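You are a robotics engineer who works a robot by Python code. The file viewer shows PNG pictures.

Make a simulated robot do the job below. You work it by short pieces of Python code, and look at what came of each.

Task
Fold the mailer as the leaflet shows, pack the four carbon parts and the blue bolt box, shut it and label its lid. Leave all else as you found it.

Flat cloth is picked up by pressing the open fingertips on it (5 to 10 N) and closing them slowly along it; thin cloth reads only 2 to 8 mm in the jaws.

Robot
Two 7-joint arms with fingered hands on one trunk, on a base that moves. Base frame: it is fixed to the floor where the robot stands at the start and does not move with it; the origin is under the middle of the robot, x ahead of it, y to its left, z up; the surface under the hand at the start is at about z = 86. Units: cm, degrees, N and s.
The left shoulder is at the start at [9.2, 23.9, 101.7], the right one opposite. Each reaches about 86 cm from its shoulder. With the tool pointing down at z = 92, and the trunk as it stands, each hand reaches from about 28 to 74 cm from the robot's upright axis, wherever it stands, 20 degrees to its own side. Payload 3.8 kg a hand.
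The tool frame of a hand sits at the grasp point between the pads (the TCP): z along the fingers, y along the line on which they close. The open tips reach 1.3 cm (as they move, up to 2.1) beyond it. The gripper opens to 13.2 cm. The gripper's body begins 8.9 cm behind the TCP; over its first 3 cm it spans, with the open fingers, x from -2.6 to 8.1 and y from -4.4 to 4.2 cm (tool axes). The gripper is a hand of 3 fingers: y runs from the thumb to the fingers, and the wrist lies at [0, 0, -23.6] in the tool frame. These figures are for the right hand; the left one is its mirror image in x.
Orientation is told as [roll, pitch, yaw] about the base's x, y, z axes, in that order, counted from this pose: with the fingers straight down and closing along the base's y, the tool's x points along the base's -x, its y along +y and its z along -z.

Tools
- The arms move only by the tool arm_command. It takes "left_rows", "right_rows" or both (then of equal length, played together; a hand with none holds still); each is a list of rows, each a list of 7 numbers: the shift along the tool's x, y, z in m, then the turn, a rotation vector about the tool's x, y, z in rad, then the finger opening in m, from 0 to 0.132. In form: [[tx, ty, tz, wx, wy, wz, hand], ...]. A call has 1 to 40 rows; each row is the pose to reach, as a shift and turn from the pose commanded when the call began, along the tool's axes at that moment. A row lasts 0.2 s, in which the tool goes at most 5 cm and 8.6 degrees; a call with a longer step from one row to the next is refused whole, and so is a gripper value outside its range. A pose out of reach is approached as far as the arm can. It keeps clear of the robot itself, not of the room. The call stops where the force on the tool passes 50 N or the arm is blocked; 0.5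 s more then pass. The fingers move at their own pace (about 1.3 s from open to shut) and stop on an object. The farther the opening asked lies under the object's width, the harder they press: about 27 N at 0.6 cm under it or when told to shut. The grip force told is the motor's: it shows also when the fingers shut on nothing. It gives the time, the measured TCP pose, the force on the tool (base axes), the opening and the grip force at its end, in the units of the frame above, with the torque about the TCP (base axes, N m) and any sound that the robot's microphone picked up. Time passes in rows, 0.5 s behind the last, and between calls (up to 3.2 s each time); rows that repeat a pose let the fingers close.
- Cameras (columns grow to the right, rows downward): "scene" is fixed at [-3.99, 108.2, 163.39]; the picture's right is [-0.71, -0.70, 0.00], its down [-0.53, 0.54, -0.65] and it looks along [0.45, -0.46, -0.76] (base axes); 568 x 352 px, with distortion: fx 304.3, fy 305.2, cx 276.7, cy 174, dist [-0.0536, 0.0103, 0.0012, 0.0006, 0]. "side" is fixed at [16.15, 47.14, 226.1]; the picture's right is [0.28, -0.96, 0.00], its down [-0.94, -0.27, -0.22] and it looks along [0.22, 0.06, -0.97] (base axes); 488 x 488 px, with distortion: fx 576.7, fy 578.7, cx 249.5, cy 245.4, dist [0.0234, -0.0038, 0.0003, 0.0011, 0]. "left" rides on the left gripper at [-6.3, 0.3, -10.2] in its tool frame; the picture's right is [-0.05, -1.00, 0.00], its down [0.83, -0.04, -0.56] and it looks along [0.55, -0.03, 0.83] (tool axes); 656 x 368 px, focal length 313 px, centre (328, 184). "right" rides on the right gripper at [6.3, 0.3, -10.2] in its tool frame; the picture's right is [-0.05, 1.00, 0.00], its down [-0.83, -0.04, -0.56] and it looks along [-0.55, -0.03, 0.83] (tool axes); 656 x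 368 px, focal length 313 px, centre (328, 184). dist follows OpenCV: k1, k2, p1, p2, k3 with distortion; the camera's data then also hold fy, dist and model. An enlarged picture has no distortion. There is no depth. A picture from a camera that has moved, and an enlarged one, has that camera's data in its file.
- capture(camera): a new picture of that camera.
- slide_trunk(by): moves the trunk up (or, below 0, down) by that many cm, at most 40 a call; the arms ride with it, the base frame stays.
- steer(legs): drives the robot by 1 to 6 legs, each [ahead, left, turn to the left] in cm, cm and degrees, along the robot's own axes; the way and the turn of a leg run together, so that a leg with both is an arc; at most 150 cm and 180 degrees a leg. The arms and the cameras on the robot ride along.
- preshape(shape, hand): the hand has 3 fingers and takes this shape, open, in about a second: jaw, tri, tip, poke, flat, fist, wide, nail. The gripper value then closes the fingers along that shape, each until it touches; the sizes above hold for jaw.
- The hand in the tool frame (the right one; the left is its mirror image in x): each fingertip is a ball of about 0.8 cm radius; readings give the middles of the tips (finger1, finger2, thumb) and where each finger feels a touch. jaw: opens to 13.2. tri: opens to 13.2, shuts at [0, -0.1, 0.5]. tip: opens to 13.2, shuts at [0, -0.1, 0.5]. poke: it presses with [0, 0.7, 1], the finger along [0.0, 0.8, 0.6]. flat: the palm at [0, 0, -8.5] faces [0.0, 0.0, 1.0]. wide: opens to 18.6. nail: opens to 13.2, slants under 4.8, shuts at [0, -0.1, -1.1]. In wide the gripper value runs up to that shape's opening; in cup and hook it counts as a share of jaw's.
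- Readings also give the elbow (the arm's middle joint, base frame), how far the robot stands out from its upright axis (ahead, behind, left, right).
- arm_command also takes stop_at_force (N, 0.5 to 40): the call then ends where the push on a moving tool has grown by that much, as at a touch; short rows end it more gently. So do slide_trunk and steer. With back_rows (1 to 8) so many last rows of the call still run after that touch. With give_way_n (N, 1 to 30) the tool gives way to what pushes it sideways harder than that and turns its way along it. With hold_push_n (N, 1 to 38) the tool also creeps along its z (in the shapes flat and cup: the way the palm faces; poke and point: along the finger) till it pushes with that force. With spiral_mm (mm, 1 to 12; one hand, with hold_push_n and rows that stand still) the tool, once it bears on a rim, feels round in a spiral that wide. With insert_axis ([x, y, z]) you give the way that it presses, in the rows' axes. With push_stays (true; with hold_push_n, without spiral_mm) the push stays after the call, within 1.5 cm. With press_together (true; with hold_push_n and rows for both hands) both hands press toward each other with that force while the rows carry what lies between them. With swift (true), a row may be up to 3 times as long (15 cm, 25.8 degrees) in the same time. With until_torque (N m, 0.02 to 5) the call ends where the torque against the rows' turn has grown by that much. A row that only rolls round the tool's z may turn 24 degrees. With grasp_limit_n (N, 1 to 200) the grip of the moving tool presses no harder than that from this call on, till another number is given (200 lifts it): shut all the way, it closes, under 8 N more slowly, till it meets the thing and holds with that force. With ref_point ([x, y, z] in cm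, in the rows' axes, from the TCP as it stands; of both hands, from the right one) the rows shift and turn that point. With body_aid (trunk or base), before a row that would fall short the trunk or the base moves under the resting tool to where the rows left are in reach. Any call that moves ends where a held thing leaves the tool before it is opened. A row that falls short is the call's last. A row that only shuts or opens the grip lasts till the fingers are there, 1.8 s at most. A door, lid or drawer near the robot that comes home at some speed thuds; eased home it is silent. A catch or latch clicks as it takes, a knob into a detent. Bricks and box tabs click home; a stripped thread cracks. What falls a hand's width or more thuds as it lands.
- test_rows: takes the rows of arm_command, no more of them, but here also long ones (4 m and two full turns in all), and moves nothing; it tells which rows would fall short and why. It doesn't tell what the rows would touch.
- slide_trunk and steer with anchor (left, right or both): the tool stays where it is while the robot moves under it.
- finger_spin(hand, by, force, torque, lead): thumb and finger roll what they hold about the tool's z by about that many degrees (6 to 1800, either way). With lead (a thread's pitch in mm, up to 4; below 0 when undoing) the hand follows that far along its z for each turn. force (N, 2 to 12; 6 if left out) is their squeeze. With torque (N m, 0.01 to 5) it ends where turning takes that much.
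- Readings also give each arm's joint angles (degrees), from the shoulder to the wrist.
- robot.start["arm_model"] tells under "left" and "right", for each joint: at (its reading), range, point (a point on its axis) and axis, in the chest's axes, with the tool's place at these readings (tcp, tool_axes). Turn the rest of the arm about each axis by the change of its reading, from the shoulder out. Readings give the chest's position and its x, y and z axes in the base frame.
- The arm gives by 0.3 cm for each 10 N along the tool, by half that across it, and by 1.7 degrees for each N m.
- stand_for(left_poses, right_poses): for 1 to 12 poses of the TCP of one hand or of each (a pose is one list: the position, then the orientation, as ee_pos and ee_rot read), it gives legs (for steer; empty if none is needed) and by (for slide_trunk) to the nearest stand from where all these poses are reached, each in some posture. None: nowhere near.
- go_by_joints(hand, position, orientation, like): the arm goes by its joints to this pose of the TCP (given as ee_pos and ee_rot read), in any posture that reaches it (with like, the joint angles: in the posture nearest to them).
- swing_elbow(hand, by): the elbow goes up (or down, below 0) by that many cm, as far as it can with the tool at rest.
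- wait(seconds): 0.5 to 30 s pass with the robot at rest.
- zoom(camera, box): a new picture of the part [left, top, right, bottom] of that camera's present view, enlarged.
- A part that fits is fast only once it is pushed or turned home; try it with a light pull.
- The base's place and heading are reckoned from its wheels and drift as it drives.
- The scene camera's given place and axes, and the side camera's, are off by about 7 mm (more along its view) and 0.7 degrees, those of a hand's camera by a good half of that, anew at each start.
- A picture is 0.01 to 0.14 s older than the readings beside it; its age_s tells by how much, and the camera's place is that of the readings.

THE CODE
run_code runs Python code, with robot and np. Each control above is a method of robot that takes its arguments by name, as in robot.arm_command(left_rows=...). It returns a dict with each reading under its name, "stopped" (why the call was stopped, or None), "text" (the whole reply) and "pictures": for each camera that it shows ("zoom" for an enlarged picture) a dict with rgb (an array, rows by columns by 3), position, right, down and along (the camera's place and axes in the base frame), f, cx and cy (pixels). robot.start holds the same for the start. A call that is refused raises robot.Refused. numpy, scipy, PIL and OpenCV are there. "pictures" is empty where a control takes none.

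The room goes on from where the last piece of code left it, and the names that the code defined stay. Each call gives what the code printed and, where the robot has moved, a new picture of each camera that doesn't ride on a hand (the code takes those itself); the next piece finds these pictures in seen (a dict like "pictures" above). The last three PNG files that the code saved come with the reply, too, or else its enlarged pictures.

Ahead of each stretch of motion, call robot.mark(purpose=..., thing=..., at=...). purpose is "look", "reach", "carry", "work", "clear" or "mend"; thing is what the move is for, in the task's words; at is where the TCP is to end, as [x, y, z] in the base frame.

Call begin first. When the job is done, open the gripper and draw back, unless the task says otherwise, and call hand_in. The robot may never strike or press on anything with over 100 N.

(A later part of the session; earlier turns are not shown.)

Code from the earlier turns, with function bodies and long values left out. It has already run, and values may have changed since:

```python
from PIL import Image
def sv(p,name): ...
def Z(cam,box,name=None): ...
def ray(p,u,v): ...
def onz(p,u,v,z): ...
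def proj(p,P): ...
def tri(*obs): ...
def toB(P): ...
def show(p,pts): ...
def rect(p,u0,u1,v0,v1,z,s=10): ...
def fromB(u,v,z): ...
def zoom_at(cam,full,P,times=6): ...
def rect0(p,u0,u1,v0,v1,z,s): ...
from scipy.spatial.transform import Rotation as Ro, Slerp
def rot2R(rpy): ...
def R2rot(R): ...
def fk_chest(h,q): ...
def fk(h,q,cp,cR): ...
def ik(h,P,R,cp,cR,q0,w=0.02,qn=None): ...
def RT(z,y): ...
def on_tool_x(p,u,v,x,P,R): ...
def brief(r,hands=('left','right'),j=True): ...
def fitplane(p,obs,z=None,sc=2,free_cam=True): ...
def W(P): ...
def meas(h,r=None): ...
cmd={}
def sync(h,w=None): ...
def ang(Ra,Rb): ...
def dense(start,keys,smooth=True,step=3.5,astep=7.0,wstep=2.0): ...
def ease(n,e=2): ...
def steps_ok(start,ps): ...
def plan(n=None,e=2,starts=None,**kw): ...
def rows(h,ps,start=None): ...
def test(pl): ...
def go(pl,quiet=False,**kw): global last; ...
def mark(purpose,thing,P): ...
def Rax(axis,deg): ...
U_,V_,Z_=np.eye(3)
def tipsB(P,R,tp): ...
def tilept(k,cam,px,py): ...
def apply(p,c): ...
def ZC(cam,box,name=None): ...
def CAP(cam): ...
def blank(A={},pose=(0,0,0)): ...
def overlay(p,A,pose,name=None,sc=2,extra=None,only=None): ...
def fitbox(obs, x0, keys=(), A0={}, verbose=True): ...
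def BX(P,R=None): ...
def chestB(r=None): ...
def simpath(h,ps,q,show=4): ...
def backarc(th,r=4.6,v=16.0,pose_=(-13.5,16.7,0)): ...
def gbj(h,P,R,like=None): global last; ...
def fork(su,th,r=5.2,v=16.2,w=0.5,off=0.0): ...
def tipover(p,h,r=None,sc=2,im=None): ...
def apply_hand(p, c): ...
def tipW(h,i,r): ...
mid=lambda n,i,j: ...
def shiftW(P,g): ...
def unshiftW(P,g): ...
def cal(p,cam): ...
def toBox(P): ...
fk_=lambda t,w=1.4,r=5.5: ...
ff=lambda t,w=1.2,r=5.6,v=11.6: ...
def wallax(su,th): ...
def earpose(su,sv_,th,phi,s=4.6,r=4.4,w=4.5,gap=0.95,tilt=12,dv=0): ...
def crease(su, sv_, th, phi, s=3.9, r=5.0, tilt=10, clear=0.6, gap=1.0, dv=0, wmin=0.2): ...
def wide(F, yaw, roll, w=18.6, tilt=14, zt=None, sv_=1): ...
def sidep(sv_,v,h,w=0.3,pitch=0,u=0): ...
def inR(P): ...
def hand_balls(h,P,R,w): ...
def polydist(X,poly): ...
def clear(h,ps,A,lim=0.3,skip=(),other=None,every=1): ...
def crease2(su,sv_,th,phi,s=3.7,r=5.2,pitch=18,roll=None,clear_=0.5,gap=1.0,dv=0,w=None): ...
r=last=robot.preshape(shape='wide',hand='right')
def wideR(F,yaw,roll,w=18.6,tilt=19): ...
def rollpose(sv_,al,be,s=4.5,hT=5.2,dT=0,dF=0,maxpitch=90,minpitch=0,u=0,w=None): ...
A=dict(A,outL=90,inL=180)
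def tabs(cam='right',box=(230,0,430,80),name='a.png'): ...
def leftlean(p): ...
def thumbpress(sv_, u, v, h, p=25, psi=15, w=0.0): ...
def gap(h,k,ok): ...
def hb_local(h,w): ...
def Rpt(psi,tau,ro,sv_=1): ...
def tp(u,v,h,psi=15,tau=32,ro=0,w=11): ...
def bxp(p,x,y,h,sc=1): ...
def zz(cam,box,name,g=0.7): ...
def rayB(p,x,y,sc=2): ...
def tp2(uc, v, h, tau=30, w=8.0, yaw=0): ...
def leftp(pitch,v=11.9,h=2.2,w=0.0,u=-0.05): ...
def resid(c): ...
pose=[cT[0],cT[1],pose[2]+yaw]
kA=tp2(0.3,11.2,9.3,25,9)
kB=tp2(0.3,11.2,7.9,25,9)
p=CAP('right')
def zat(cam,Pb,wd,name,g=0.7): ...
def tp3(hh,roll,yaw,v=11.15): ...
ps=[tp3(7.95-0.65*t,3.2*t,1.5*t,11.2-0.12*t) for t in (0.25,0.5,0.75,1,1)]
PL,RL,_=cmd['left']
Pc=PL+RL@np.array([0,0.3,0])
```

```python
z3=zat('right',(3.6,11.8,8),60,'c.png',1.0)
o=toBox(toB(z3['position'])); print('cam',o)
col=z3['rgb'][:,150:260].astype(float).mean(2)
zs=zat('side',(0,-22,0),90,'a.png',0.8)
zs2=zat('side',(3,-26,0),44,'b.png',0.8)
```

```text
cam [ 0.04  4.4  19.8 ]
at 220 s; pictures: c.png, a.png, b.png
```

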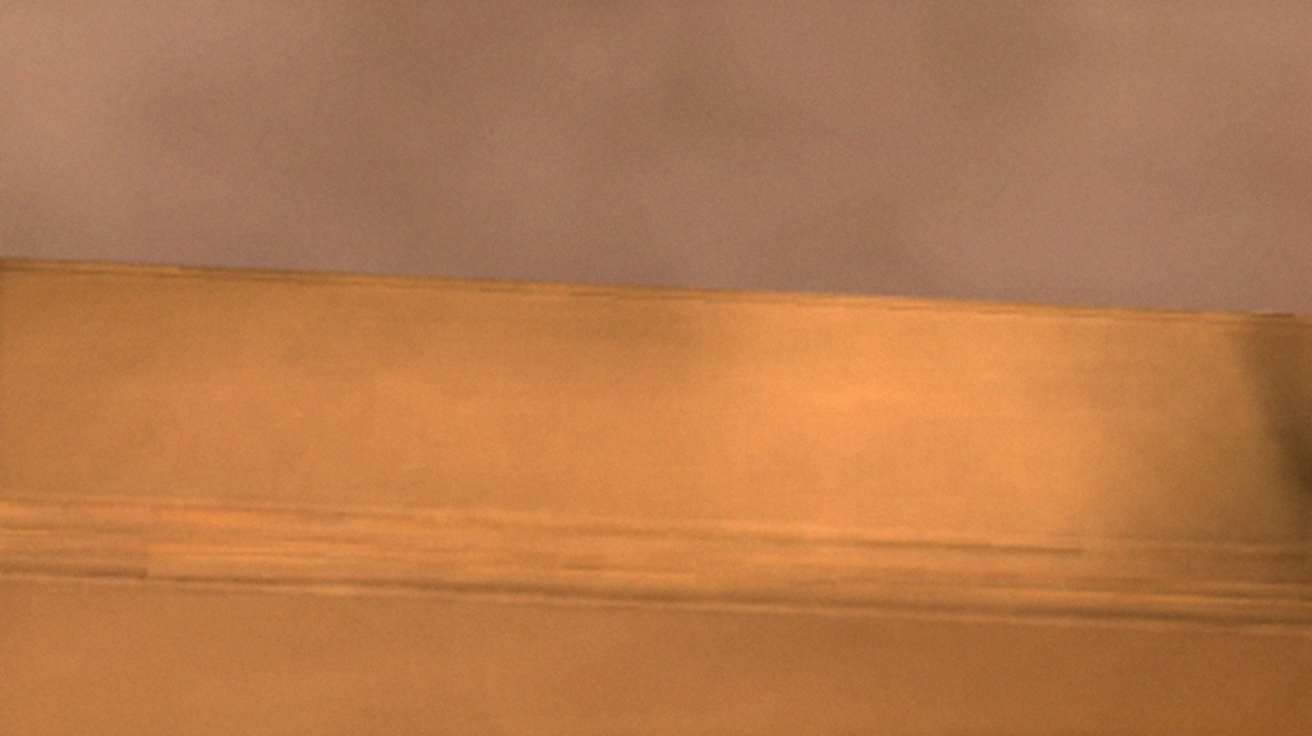

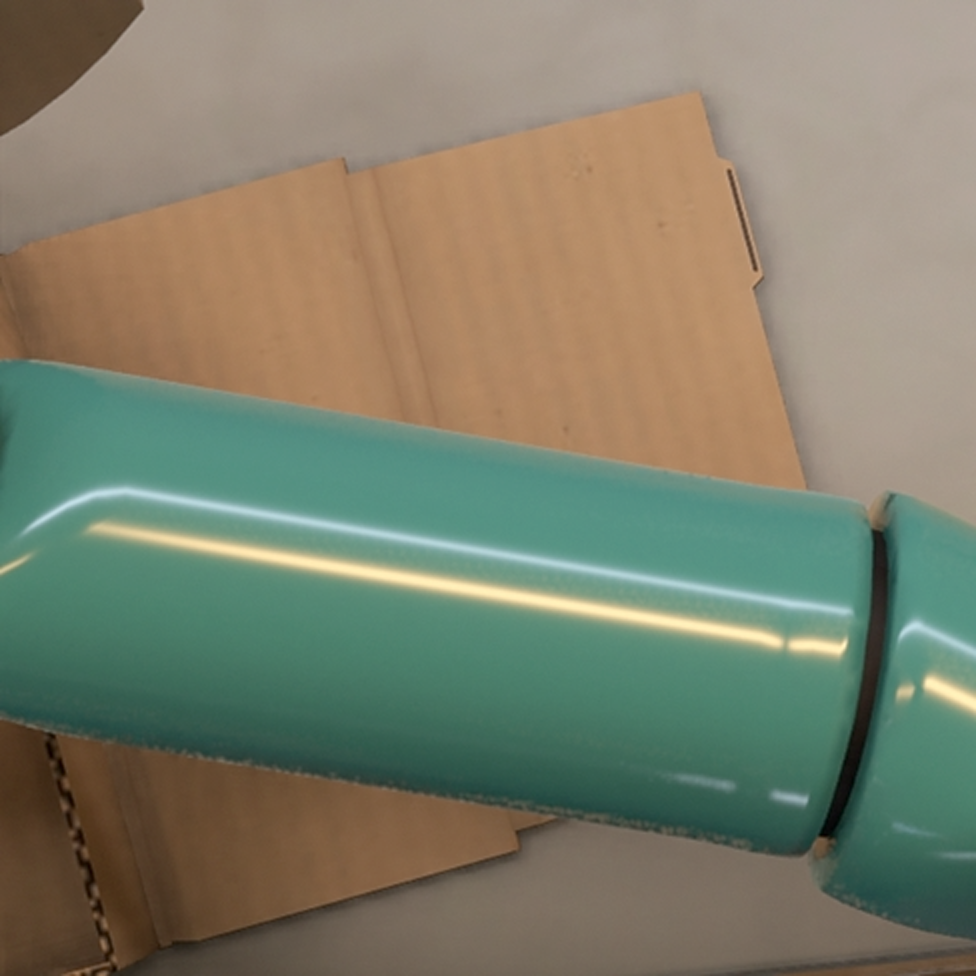

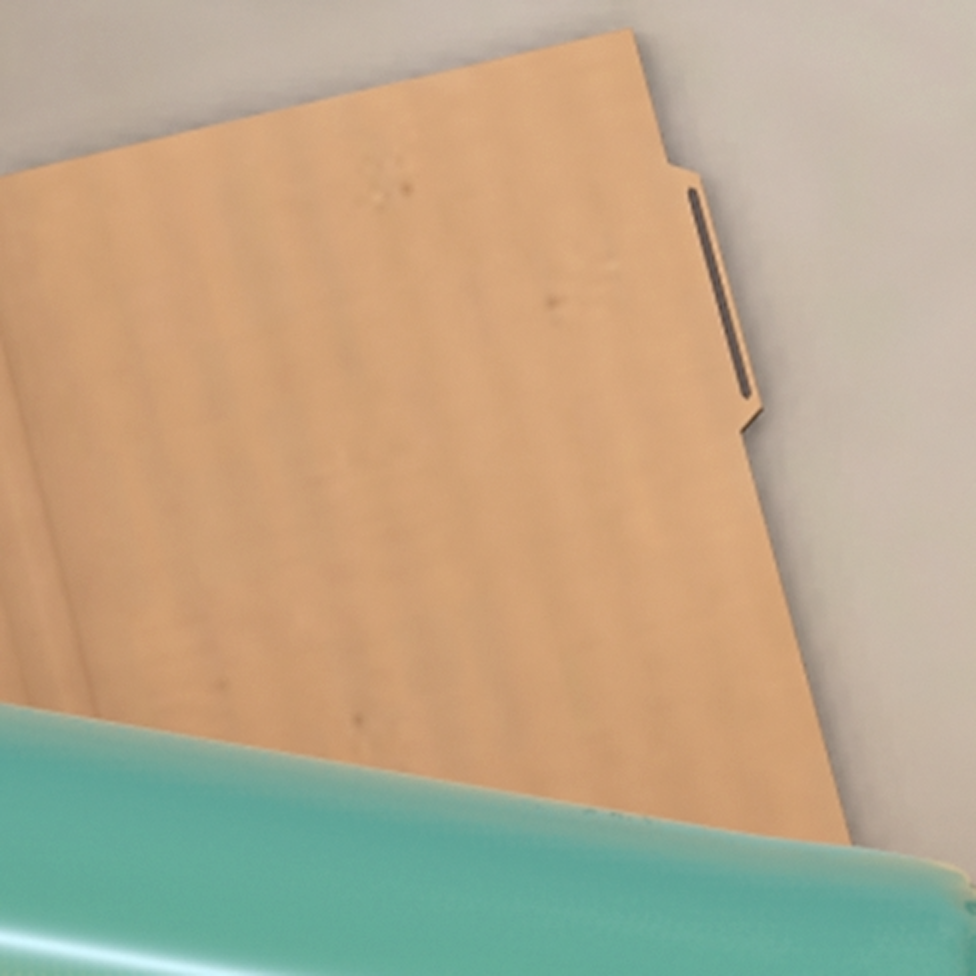

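```python
pts=dict(sidecrease_n=(160,945),sidecrease_f=(8,285),outer_corner_f=(343,158),outer_corner_n=(518,848),c1=(408,420),c2=(436,425),c1f=(352,180),c2f=(378,175),inner_corner=(698,93),inner_edge=(806,488),tabtop=(718,156),tabend=(733,163),tabend2=(763,277))
for k,(x,y) in pts.items(): print(k,bxp(zs,x,y,0,2))
for k,(x,y) in dict(c2=(97,715),c1=(22,700),corner=(632,29),tabtop=(667,163),tabend=(698,175),tabend2=(762,408),tabtop2=(741,432),cap1=(692,187),cap2=(747,399),edge=(851,844)).items(): print(k,bxp(zs2,x,y,0,2))
for k,y in (('sil',286),('roll start',521),('roll end',603)):
    o,d=rayB(z3,650,y); a=np.arctan2(d[1],-d[2]); print(k,np.degrees(a),a*np.hypot(11.8-o[1],7.8-o[2]))
```

```text
sidecrease_n [ -7.63 -12.61   0.  ]
sidecrease_f [  7.44 -12.53   0.  ]
outer_corner_f [  8.33 -20.47   0.  ]
outer_corner_n [ -7.6 -20.7   0. ]
c1 [  2.2  -20.52   0.  ]
c2 [  1.93 -21.1    0.  ]
c1f [  7.79 -20.55   0.  ]
c2f [  7.75 -21.14   0.  ]
inner_corner [  7.73 -28.57   0.  ]
inner_edge [ -1.54 -28.76   0.  ]
tabtop [  6.22 -28.66   0.  ]
tabend [  5.98 -28.95   0.  ]
tabend2 [  3.29 -28.98   0.  ]
c2 [  1.89 -21.14   0.  ]
c1 [  2.26 -20.38   0.  ]
corner [  7.76 -28.61   0.  ]
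tabtop [  6.21 -28.62   0.  ]
tabend [  6.   -28.92   0.  ]
tabend2 [  3.31 -28.98   0.  ]
tabtop2 [  3.11 -28.69   0.  ]
cap1 [  5.88 -28.82   0.  ]
cap2 [  3.45 -28.84   0.  ]
edge [ -1.57 -28.75   0.  ]
sil 32.880807614964056 8.089800508078001
roll start 30.89107375092497 7.600258091336452
roll end 30.197737387605365 7.429673690553691
at 220 s; pictures: none, as the robot has not moved
```

```python
A2=dict(A,front=85,back=86,backR=84)
def wideL(v,h,w,tilt=19,u=0.0):
    t=np.radians(tilt); return [*BX((u,v,h),RT((0,-np.cos(t),-np.sin(t)),(1,0,0))),w]
PL,RL,_=cmd['left']; print(toBox(PL))
kRcur=[*meas('right'),9.0]
def mixR(Ra,Rb,t): return Slerp([0,1],Ro.from_matrix([Ra,Rb]))(t).as_matrix()
kE=wideL(16.2,5.2,13.2); RE=kE[1]
pb=toBox(PL)
kL=[(BX((pb[0],pb[1]+0.05,pb[2]+2.5)),RL,2.4),(BX((-0.2,11.95,9.0)),RL,2.6),(BX((-0.4,13.2,10.6)),mixR(RL,RE,0.08),2.6),(BX((-1.0,17.5,10.2)),mixR(RL,RE,0.5),4),(BX((-0.5,17.8,6.5)),mixR(RL,RE,0.9),9),kE]
pl=plan(left=kL); clear('left',pl['left'],A2,0.4,other=kRcur); test(pl)
pl2=plan(left=[wideL(10.4,4.7,18.6),wideL(10.2,4.7,16.3)],starts={'left':wideL(16.2,5.2,18.6)})
clear('left',[wideL(16.2,5.2,18.6)]+pl2['left'],A2,0.4,other=kRcur)
```

```text
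[-0.24 11.86  2.58]
left 0 [-0.2 11.9  3.7] ['outL/thtip 0.3', 'hand f1pip/thdip 1.0']
left 1 [-0.2 11.9  6.2] ['hand f1dip/thtip+ 1.2']
left 2 [-0.2 12.   9.3] ['hand f1tip/thtip+ 1.5']
20 rows: every row is in reach
left fingertips at the last pose, as now bent (base frame): [[9.7, 97.3, 92.0], [9.3, 98.0, 89.8], [6.3, 95.8, 91.0]]
left 3 [-0.  10.3  4.7] ['back/f1tip+ 0.2', 'backL/f1tip+ 0.2', 'front/thtip+ 0.3', 'frontL/thtip+ 0.3']
left 4 [ 0.  10.2  4.7] ['back/f1tip+ -0.4', 'backL/f1dip -0.3', 'wingL/f1dip 0.3', 'front/thtip+ -0.4', 'frontL/thtip+ -0.4', 'outL/f1dip -0.2']
left 5 [ 0.  10.2  4.7] ['back/f1tip+ -0.6', 'backL/f1dip -0.6', 'lid/f1tip+ 0.4', 'wingL/f1dip 0.2', 'front/thtip+ -0.7', 'frontL/thtip+ -0.6', 'outL/f1dip -0.6', 'inL/f1dip 0.1']
at 220 s; pictures: scene, side
```

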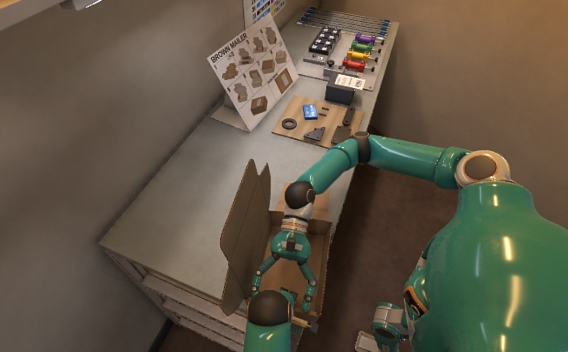

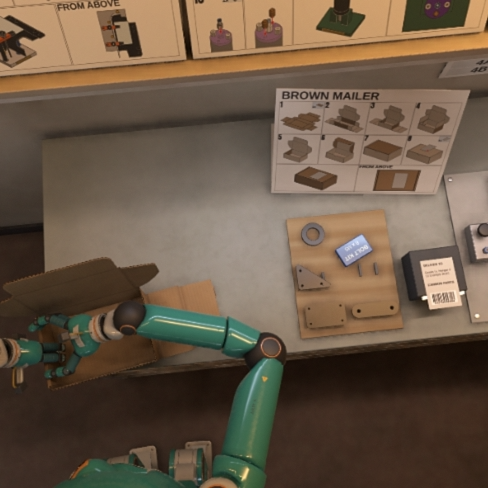

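```python
kL[0]=(BX((pb[0]+0.1,pb[1]+0.2,pb[2]+2.5)),RL,2.4); kL[1]=(BX((0.0,12.15,9.0)),RL,2.6)
pl=plan(left=kL)
mark('reach','mailer front and back walls',pl['left'][-1][0])
r=go(pl)
last=robot.preshape(shape='wide',hand='left'); cmd['left'][2]=18.6; print(last['left_fingertips'],last['t'])
z2=zat('right',(5.2,11.5,0),66,'b.png')
p=CAP('left'); overlay(p,A2,pose,'l.png'); Image.fromarray(p['rgb']).resize((1312,736)).save('l2.png')
```

```text
t 225.0 stopped: None
left B [-13.84  33.29  91.07] rot [-1.3, -70.9, -58.1] F [-0.4, 0.4, -0.7] T [0.0, 0.0, 0.0] w 13.12 gf 0.0 ('q', [28.4, 91.4, -26.0, 116.9, 162.5, -42.0, -7.2])
right B [-12.86  28.29  95.74] rot [11.6, 65.9, -44.8] F [0.1, -0.2, 25.0] T [0.56, -0.62, -0.17] w 8.94 gf 0.1 ('q', [82.0, 40.6, -53.8, 105.1, 106.5, -43.6, 47.1])
  > right_touch: [-, [-1.58, 5.53, 1.18], [-0.51, -5.95, 1.25]]
  > left joints allow a turn about the tool's z of: [210.0, -180.0]
[[-1.13, 10.08, -1.22], [1.17, 10.17, -1.2], [0.02, -10.12, -1.44]] 225.9
at 226 s; pictures: scene, side, b.png, l.png, l2.png
```

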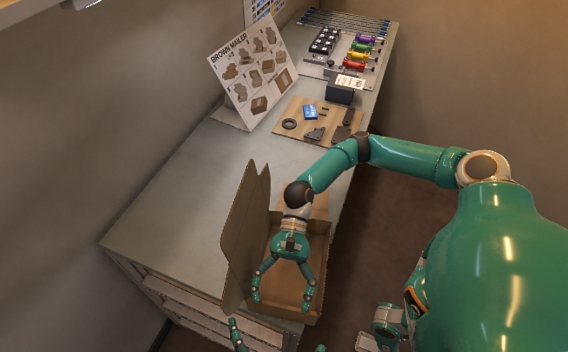

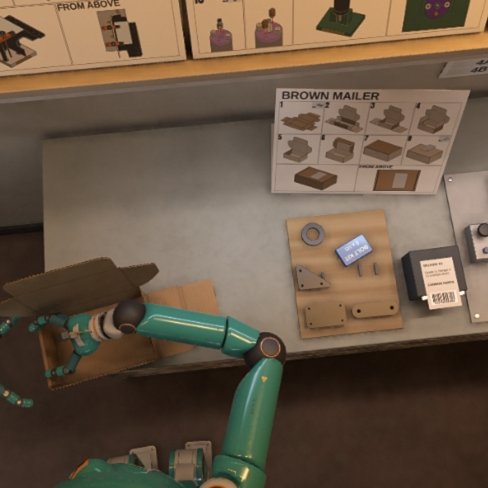

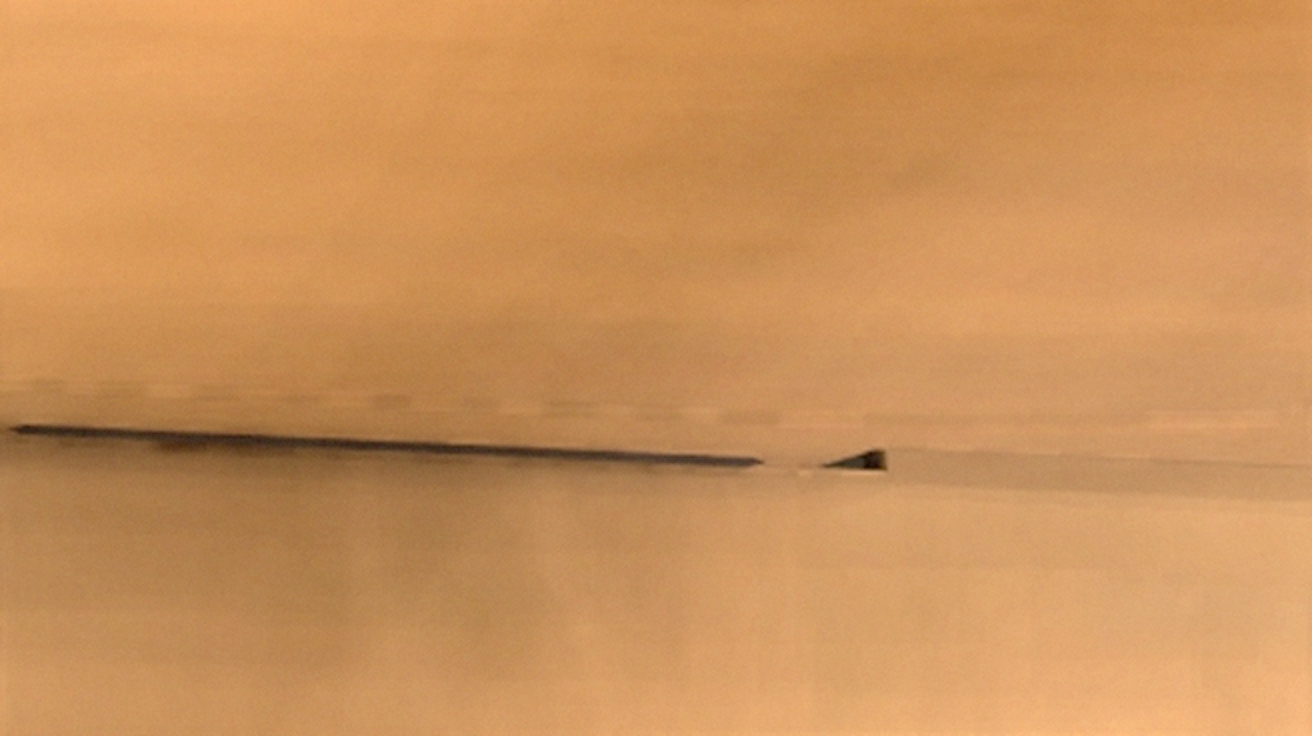

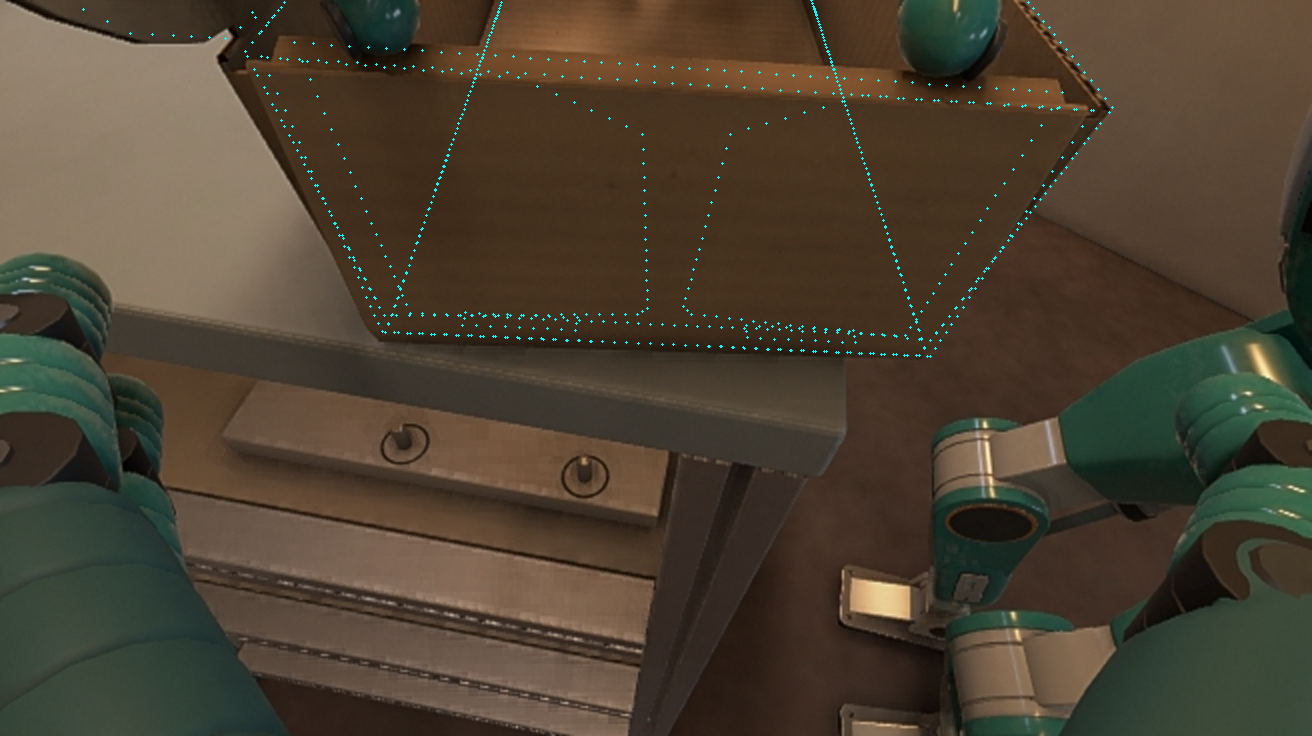

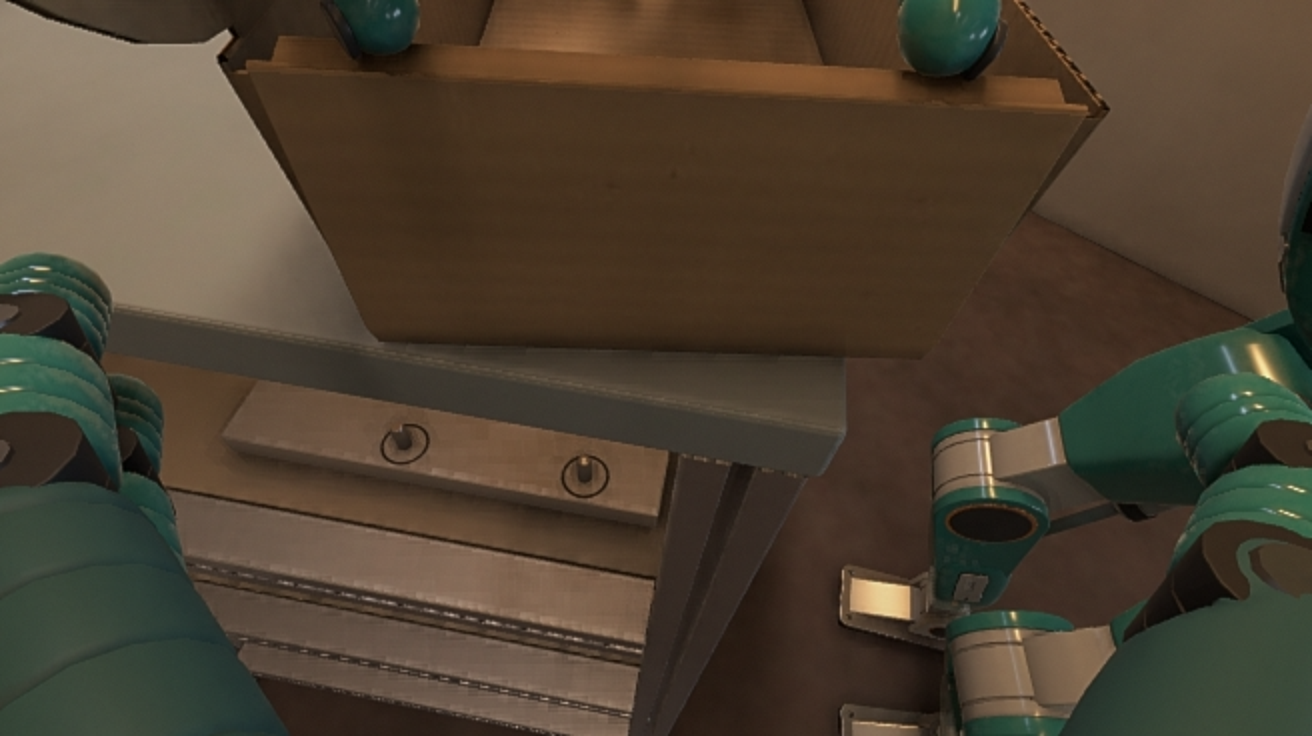

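```python
sync('left',18.6)
pl=plan(left=[wideL(10.6,4.7,18.6,u=0.05)],e=1)
ps=pl['left']+[wideL(10.5,4.7,ww,u=0.05) for ww in (17.6,17.0,16.5,16.1,15.8,15.8)]
mark('work','mailer front and back walls',ps[-1][0])
r=go({'left':ps},grasp_limit_n=14)
print(r['left_fingertips'])
z2=zat('right',(5.2,11.5,0),66,'b.png'); z1=zat('right',(-5.2,11.5,0),66,'a.png')
p=CAP('right'); Image.fromarray(p['rgb']).resize((1312,736)).save('r2.png')
```

```text
t 229.2 stopped: None
left B [-12.99  27.93  91.  ] rot [-1.2, -70.9, -58.1] F [-0.4, 3.7, 1.8] T [-0.01, 0.03, -0.18] w 16.7 gf 14.0 ('q', [35.1, 81.8, -26.8, 120.7, 143.3, -36.4, 12.0])
right B [-12.82  28.26  95.73] rot [11.5, 65.8, -44.7] F [1.0, -1.6, 23.8] T [0.53, -0.54, 0.07] w 9.09 gf 0.1 ('q', [82.3, 40.6, -53.7, 105.1, 106.7, -43.9, 47.0])
  > left_mean force: [-0.93, 2.84, 1.53]
  > left_touch: [[-1.12, 8.04, -1.93], [1.08, 8.05, -1.18], [0.01, -8.14, -1.1]]
  > right_mean force: [0.51, -0.1, 24.01]
  > right_touch: [-, [-1.57, 5.52, 1.23], [-0.51, -6.07, 1.3]]
  > left joints allow a turn about the tool's z of: [210.0, -180.0]
  > heard: click, click
[[-1.22, 8.99, -0.4], [1.18, 8.67, -0.39], [0.01, -8.76, -0.53]]
at 229 s; pictures: scene, side, b.png, a.png, r2.png
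```

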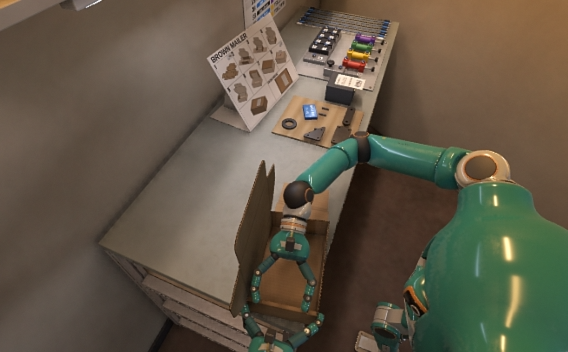

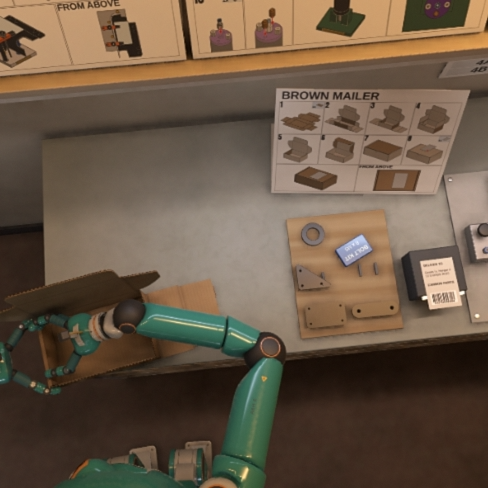

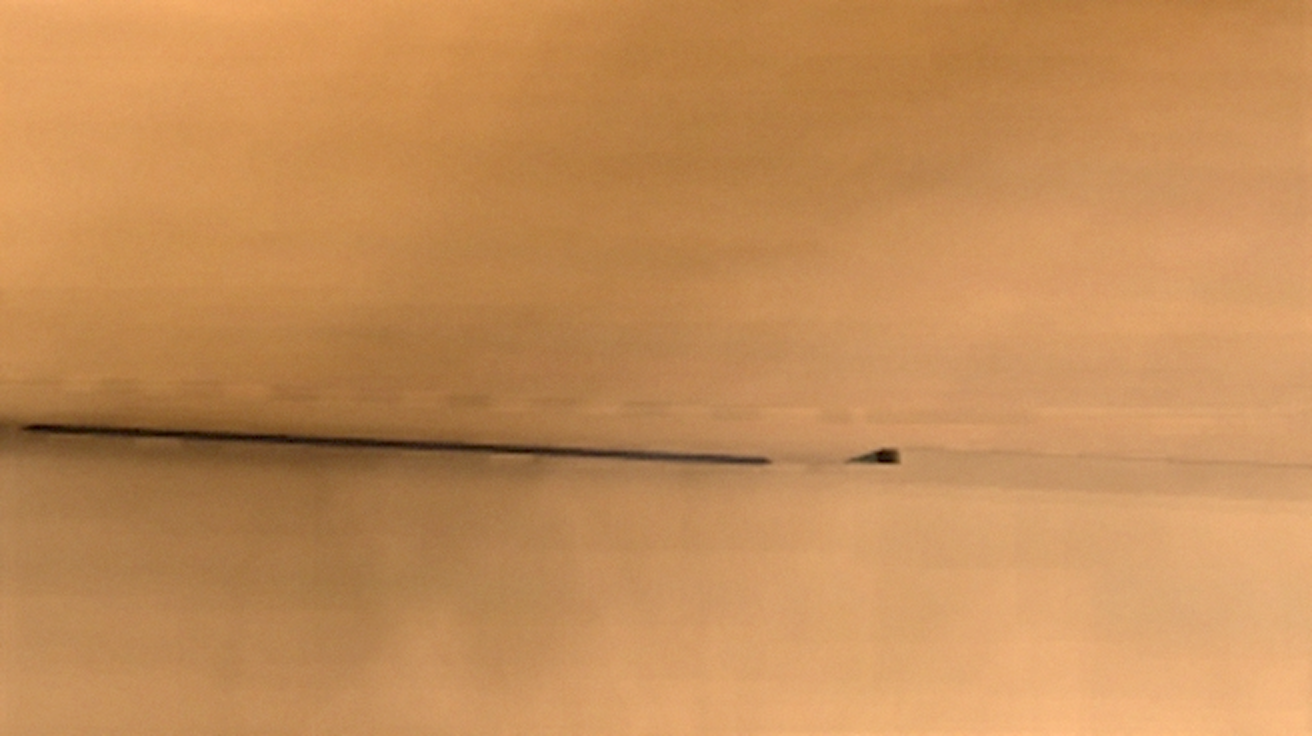

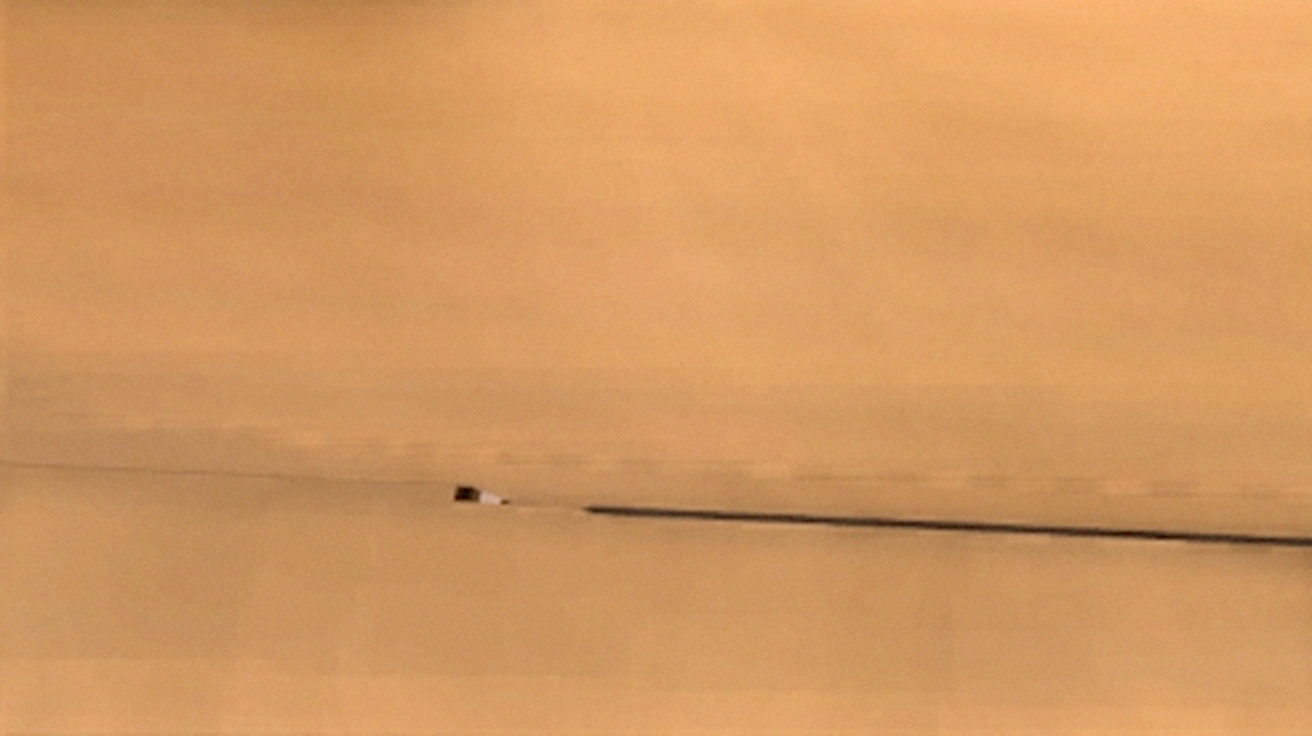

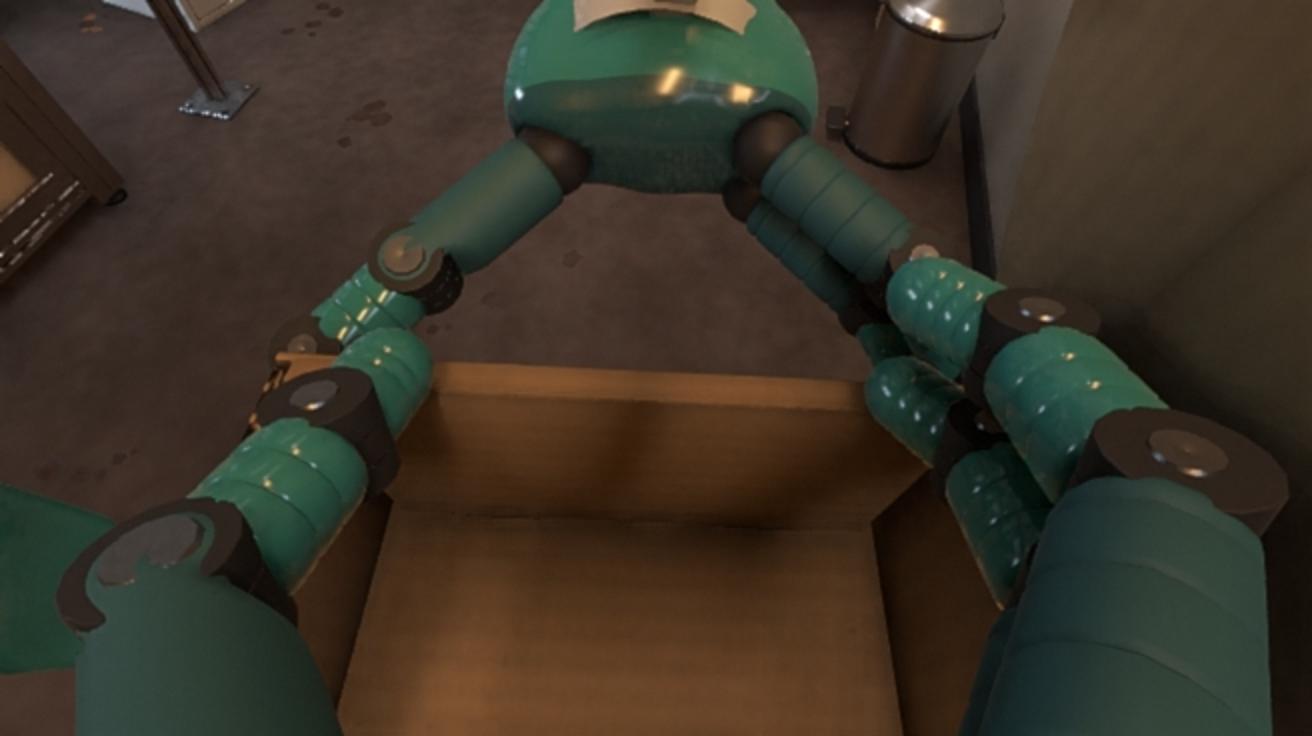

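```python
r=go({'left':[wideL(10.5,4.7,ww,u=0.05) for ww in (15.5,15.3,15.3)]},grasp_limit_n=24)
print(r['left_fingertips'])
z2=zat('right',(5.2,11.5,0),66,'b.png'); z1=zat('right',(-7.8,11.9,7.5),100,'a.png')
p=CAP('left'); Image.fromarray(p['rgb']).resize((1312,736)).save('l2.png')
```

```text
t 230.3 stopped: None
left B [-12.96  27.88  90.96] rot [-1.0, -71.0, -58.2] F [-2.1, 5.2, 1.5] T [-0.03, 0.02, -0.13] w 16.48 gf 24.3 ('q', [35.0, 81.8, -26.7, 120.7, 143.4, -36.4, 11.9])
right B [-12.84  28.29  95.71] rot [11.1, 65.7, -44.8] F [0.1, -0.2, 23.5] T [0.53, -0.59, -0.09] w 8.97 gf 0.1 ('q', [82.3, 40.6, -53.6, 105.0, 106.9, -44.0, 46.9])
  > left_mean force: [-1.26, 4.59, 2.03]
  > left_touch: [[-1.16, 7.87, -1.8], [1.1, 7.91, -1.1], [0.01, -8.2, -1.07]]
  > right_mean force: [0.42, -0.53, 23.95]
  > right_touch: [-, [-1.63, 5.5, 1.09], [-0.46, -5.88, 1.24]]
  > left joints allow a turn about the tool's z of: [210.0, -180.0]
[[-1.18, 8.79, -0.42], [1.19, 8.57, -0.29], [0.01, -8.76, -0.53]]
at 230 s; pictures: scene, side, b.png, a.png, l2.png
```

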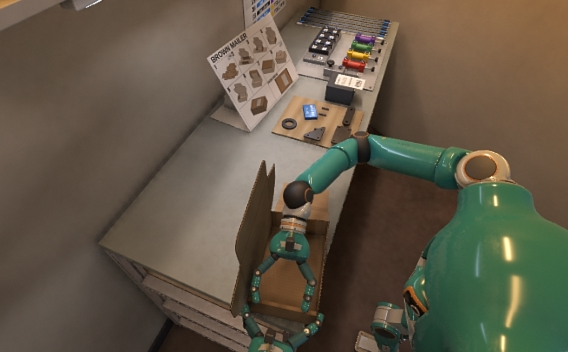

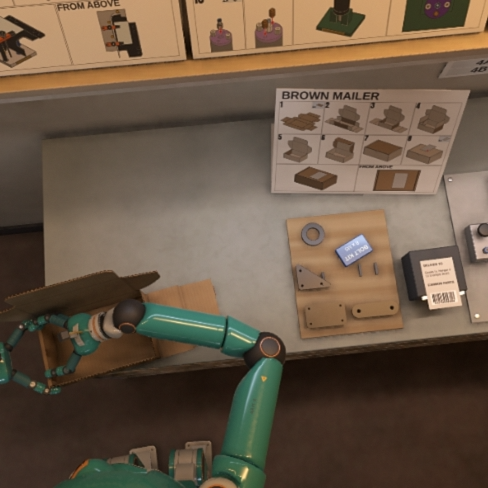

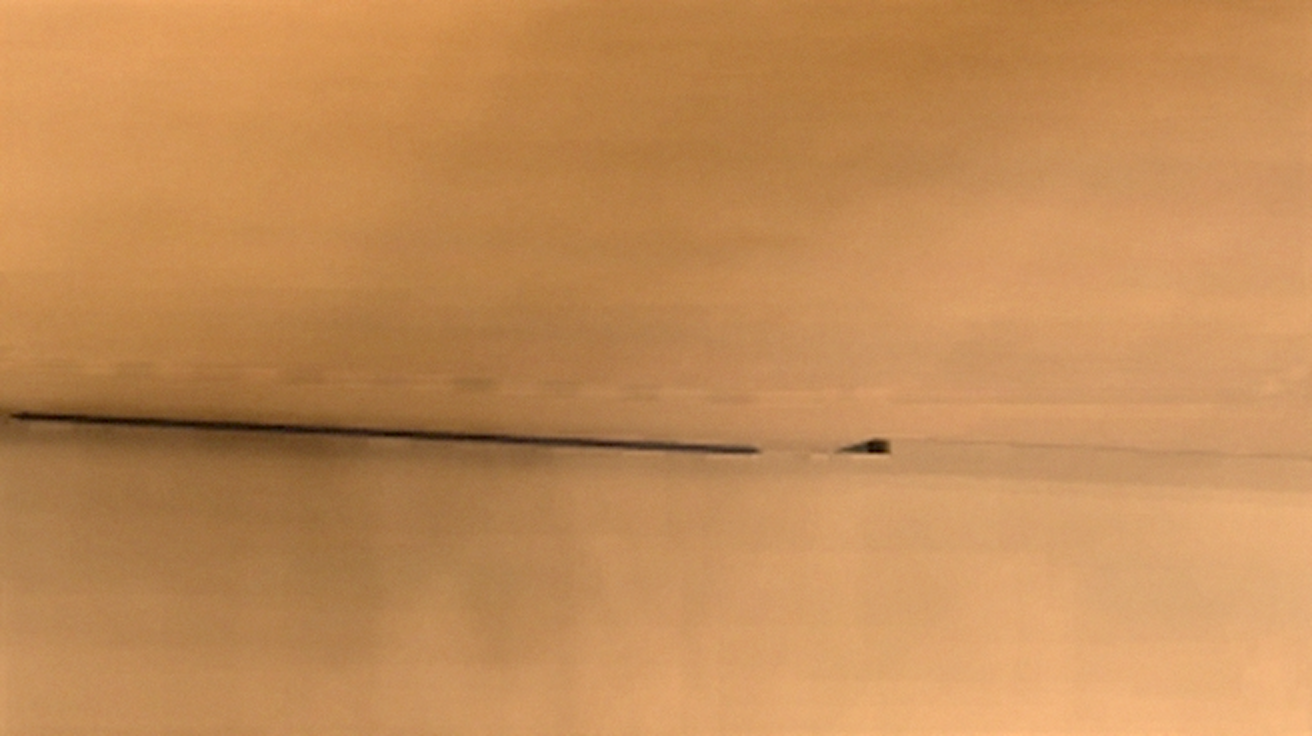

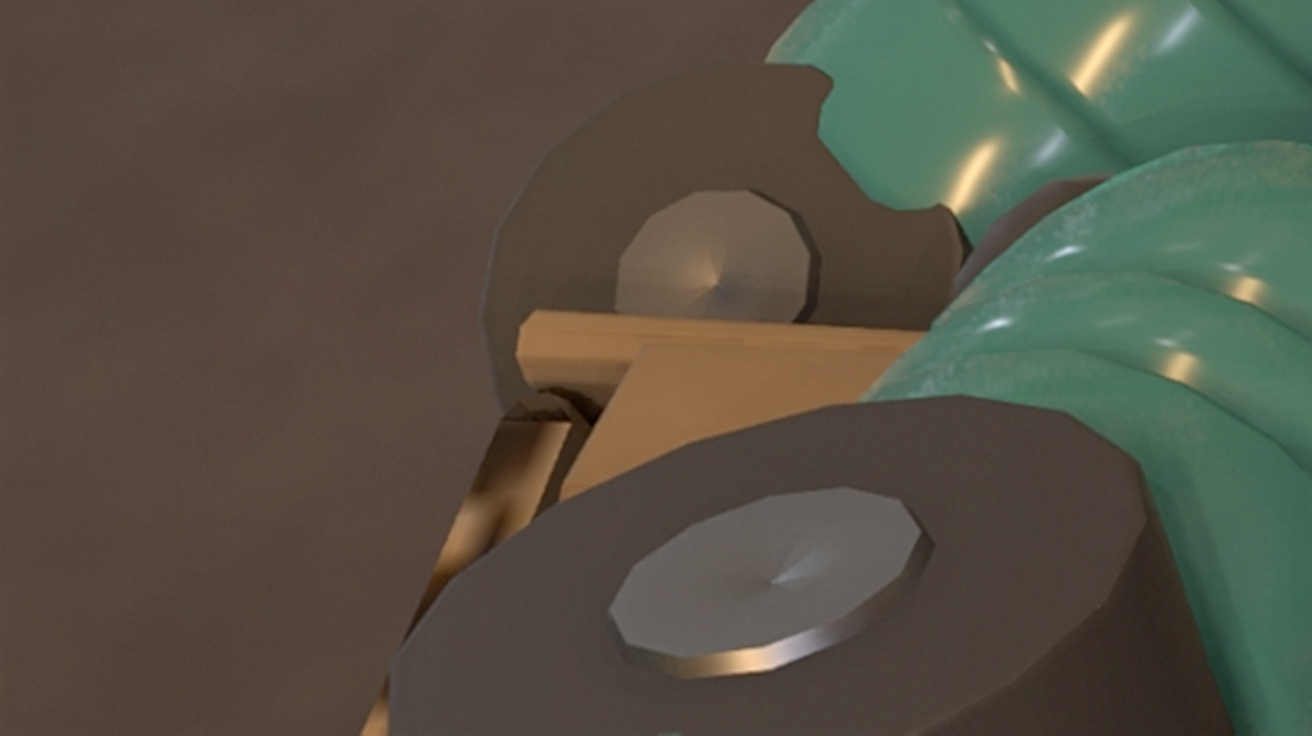

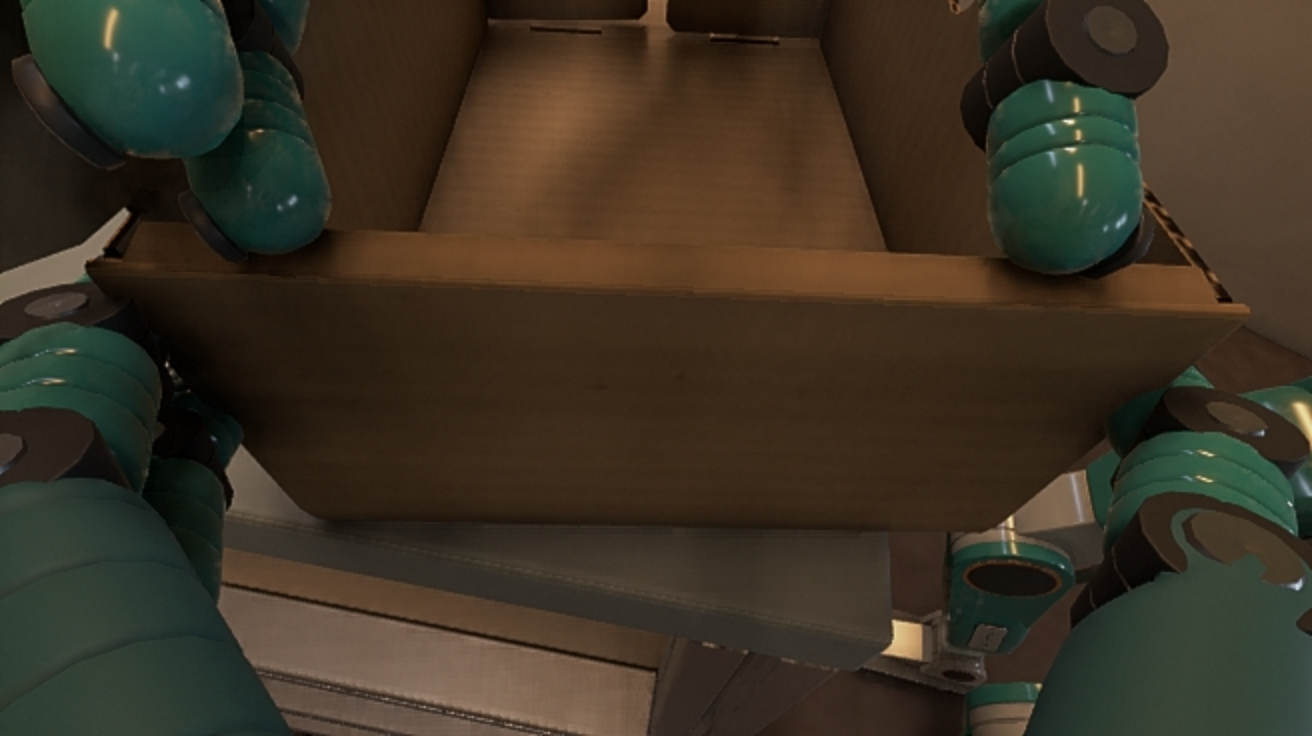

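```python
zl=zz('left',[230,0,430,112],'a.png',0.6)
zc=zat('scene',(0,-12,4),80,'b.png',0.7)
zs=zat('side',(0,-12,4),100,'c.png',0.7)
```

```text
at 230 s; pictures: a.png, b.png, c.png
```

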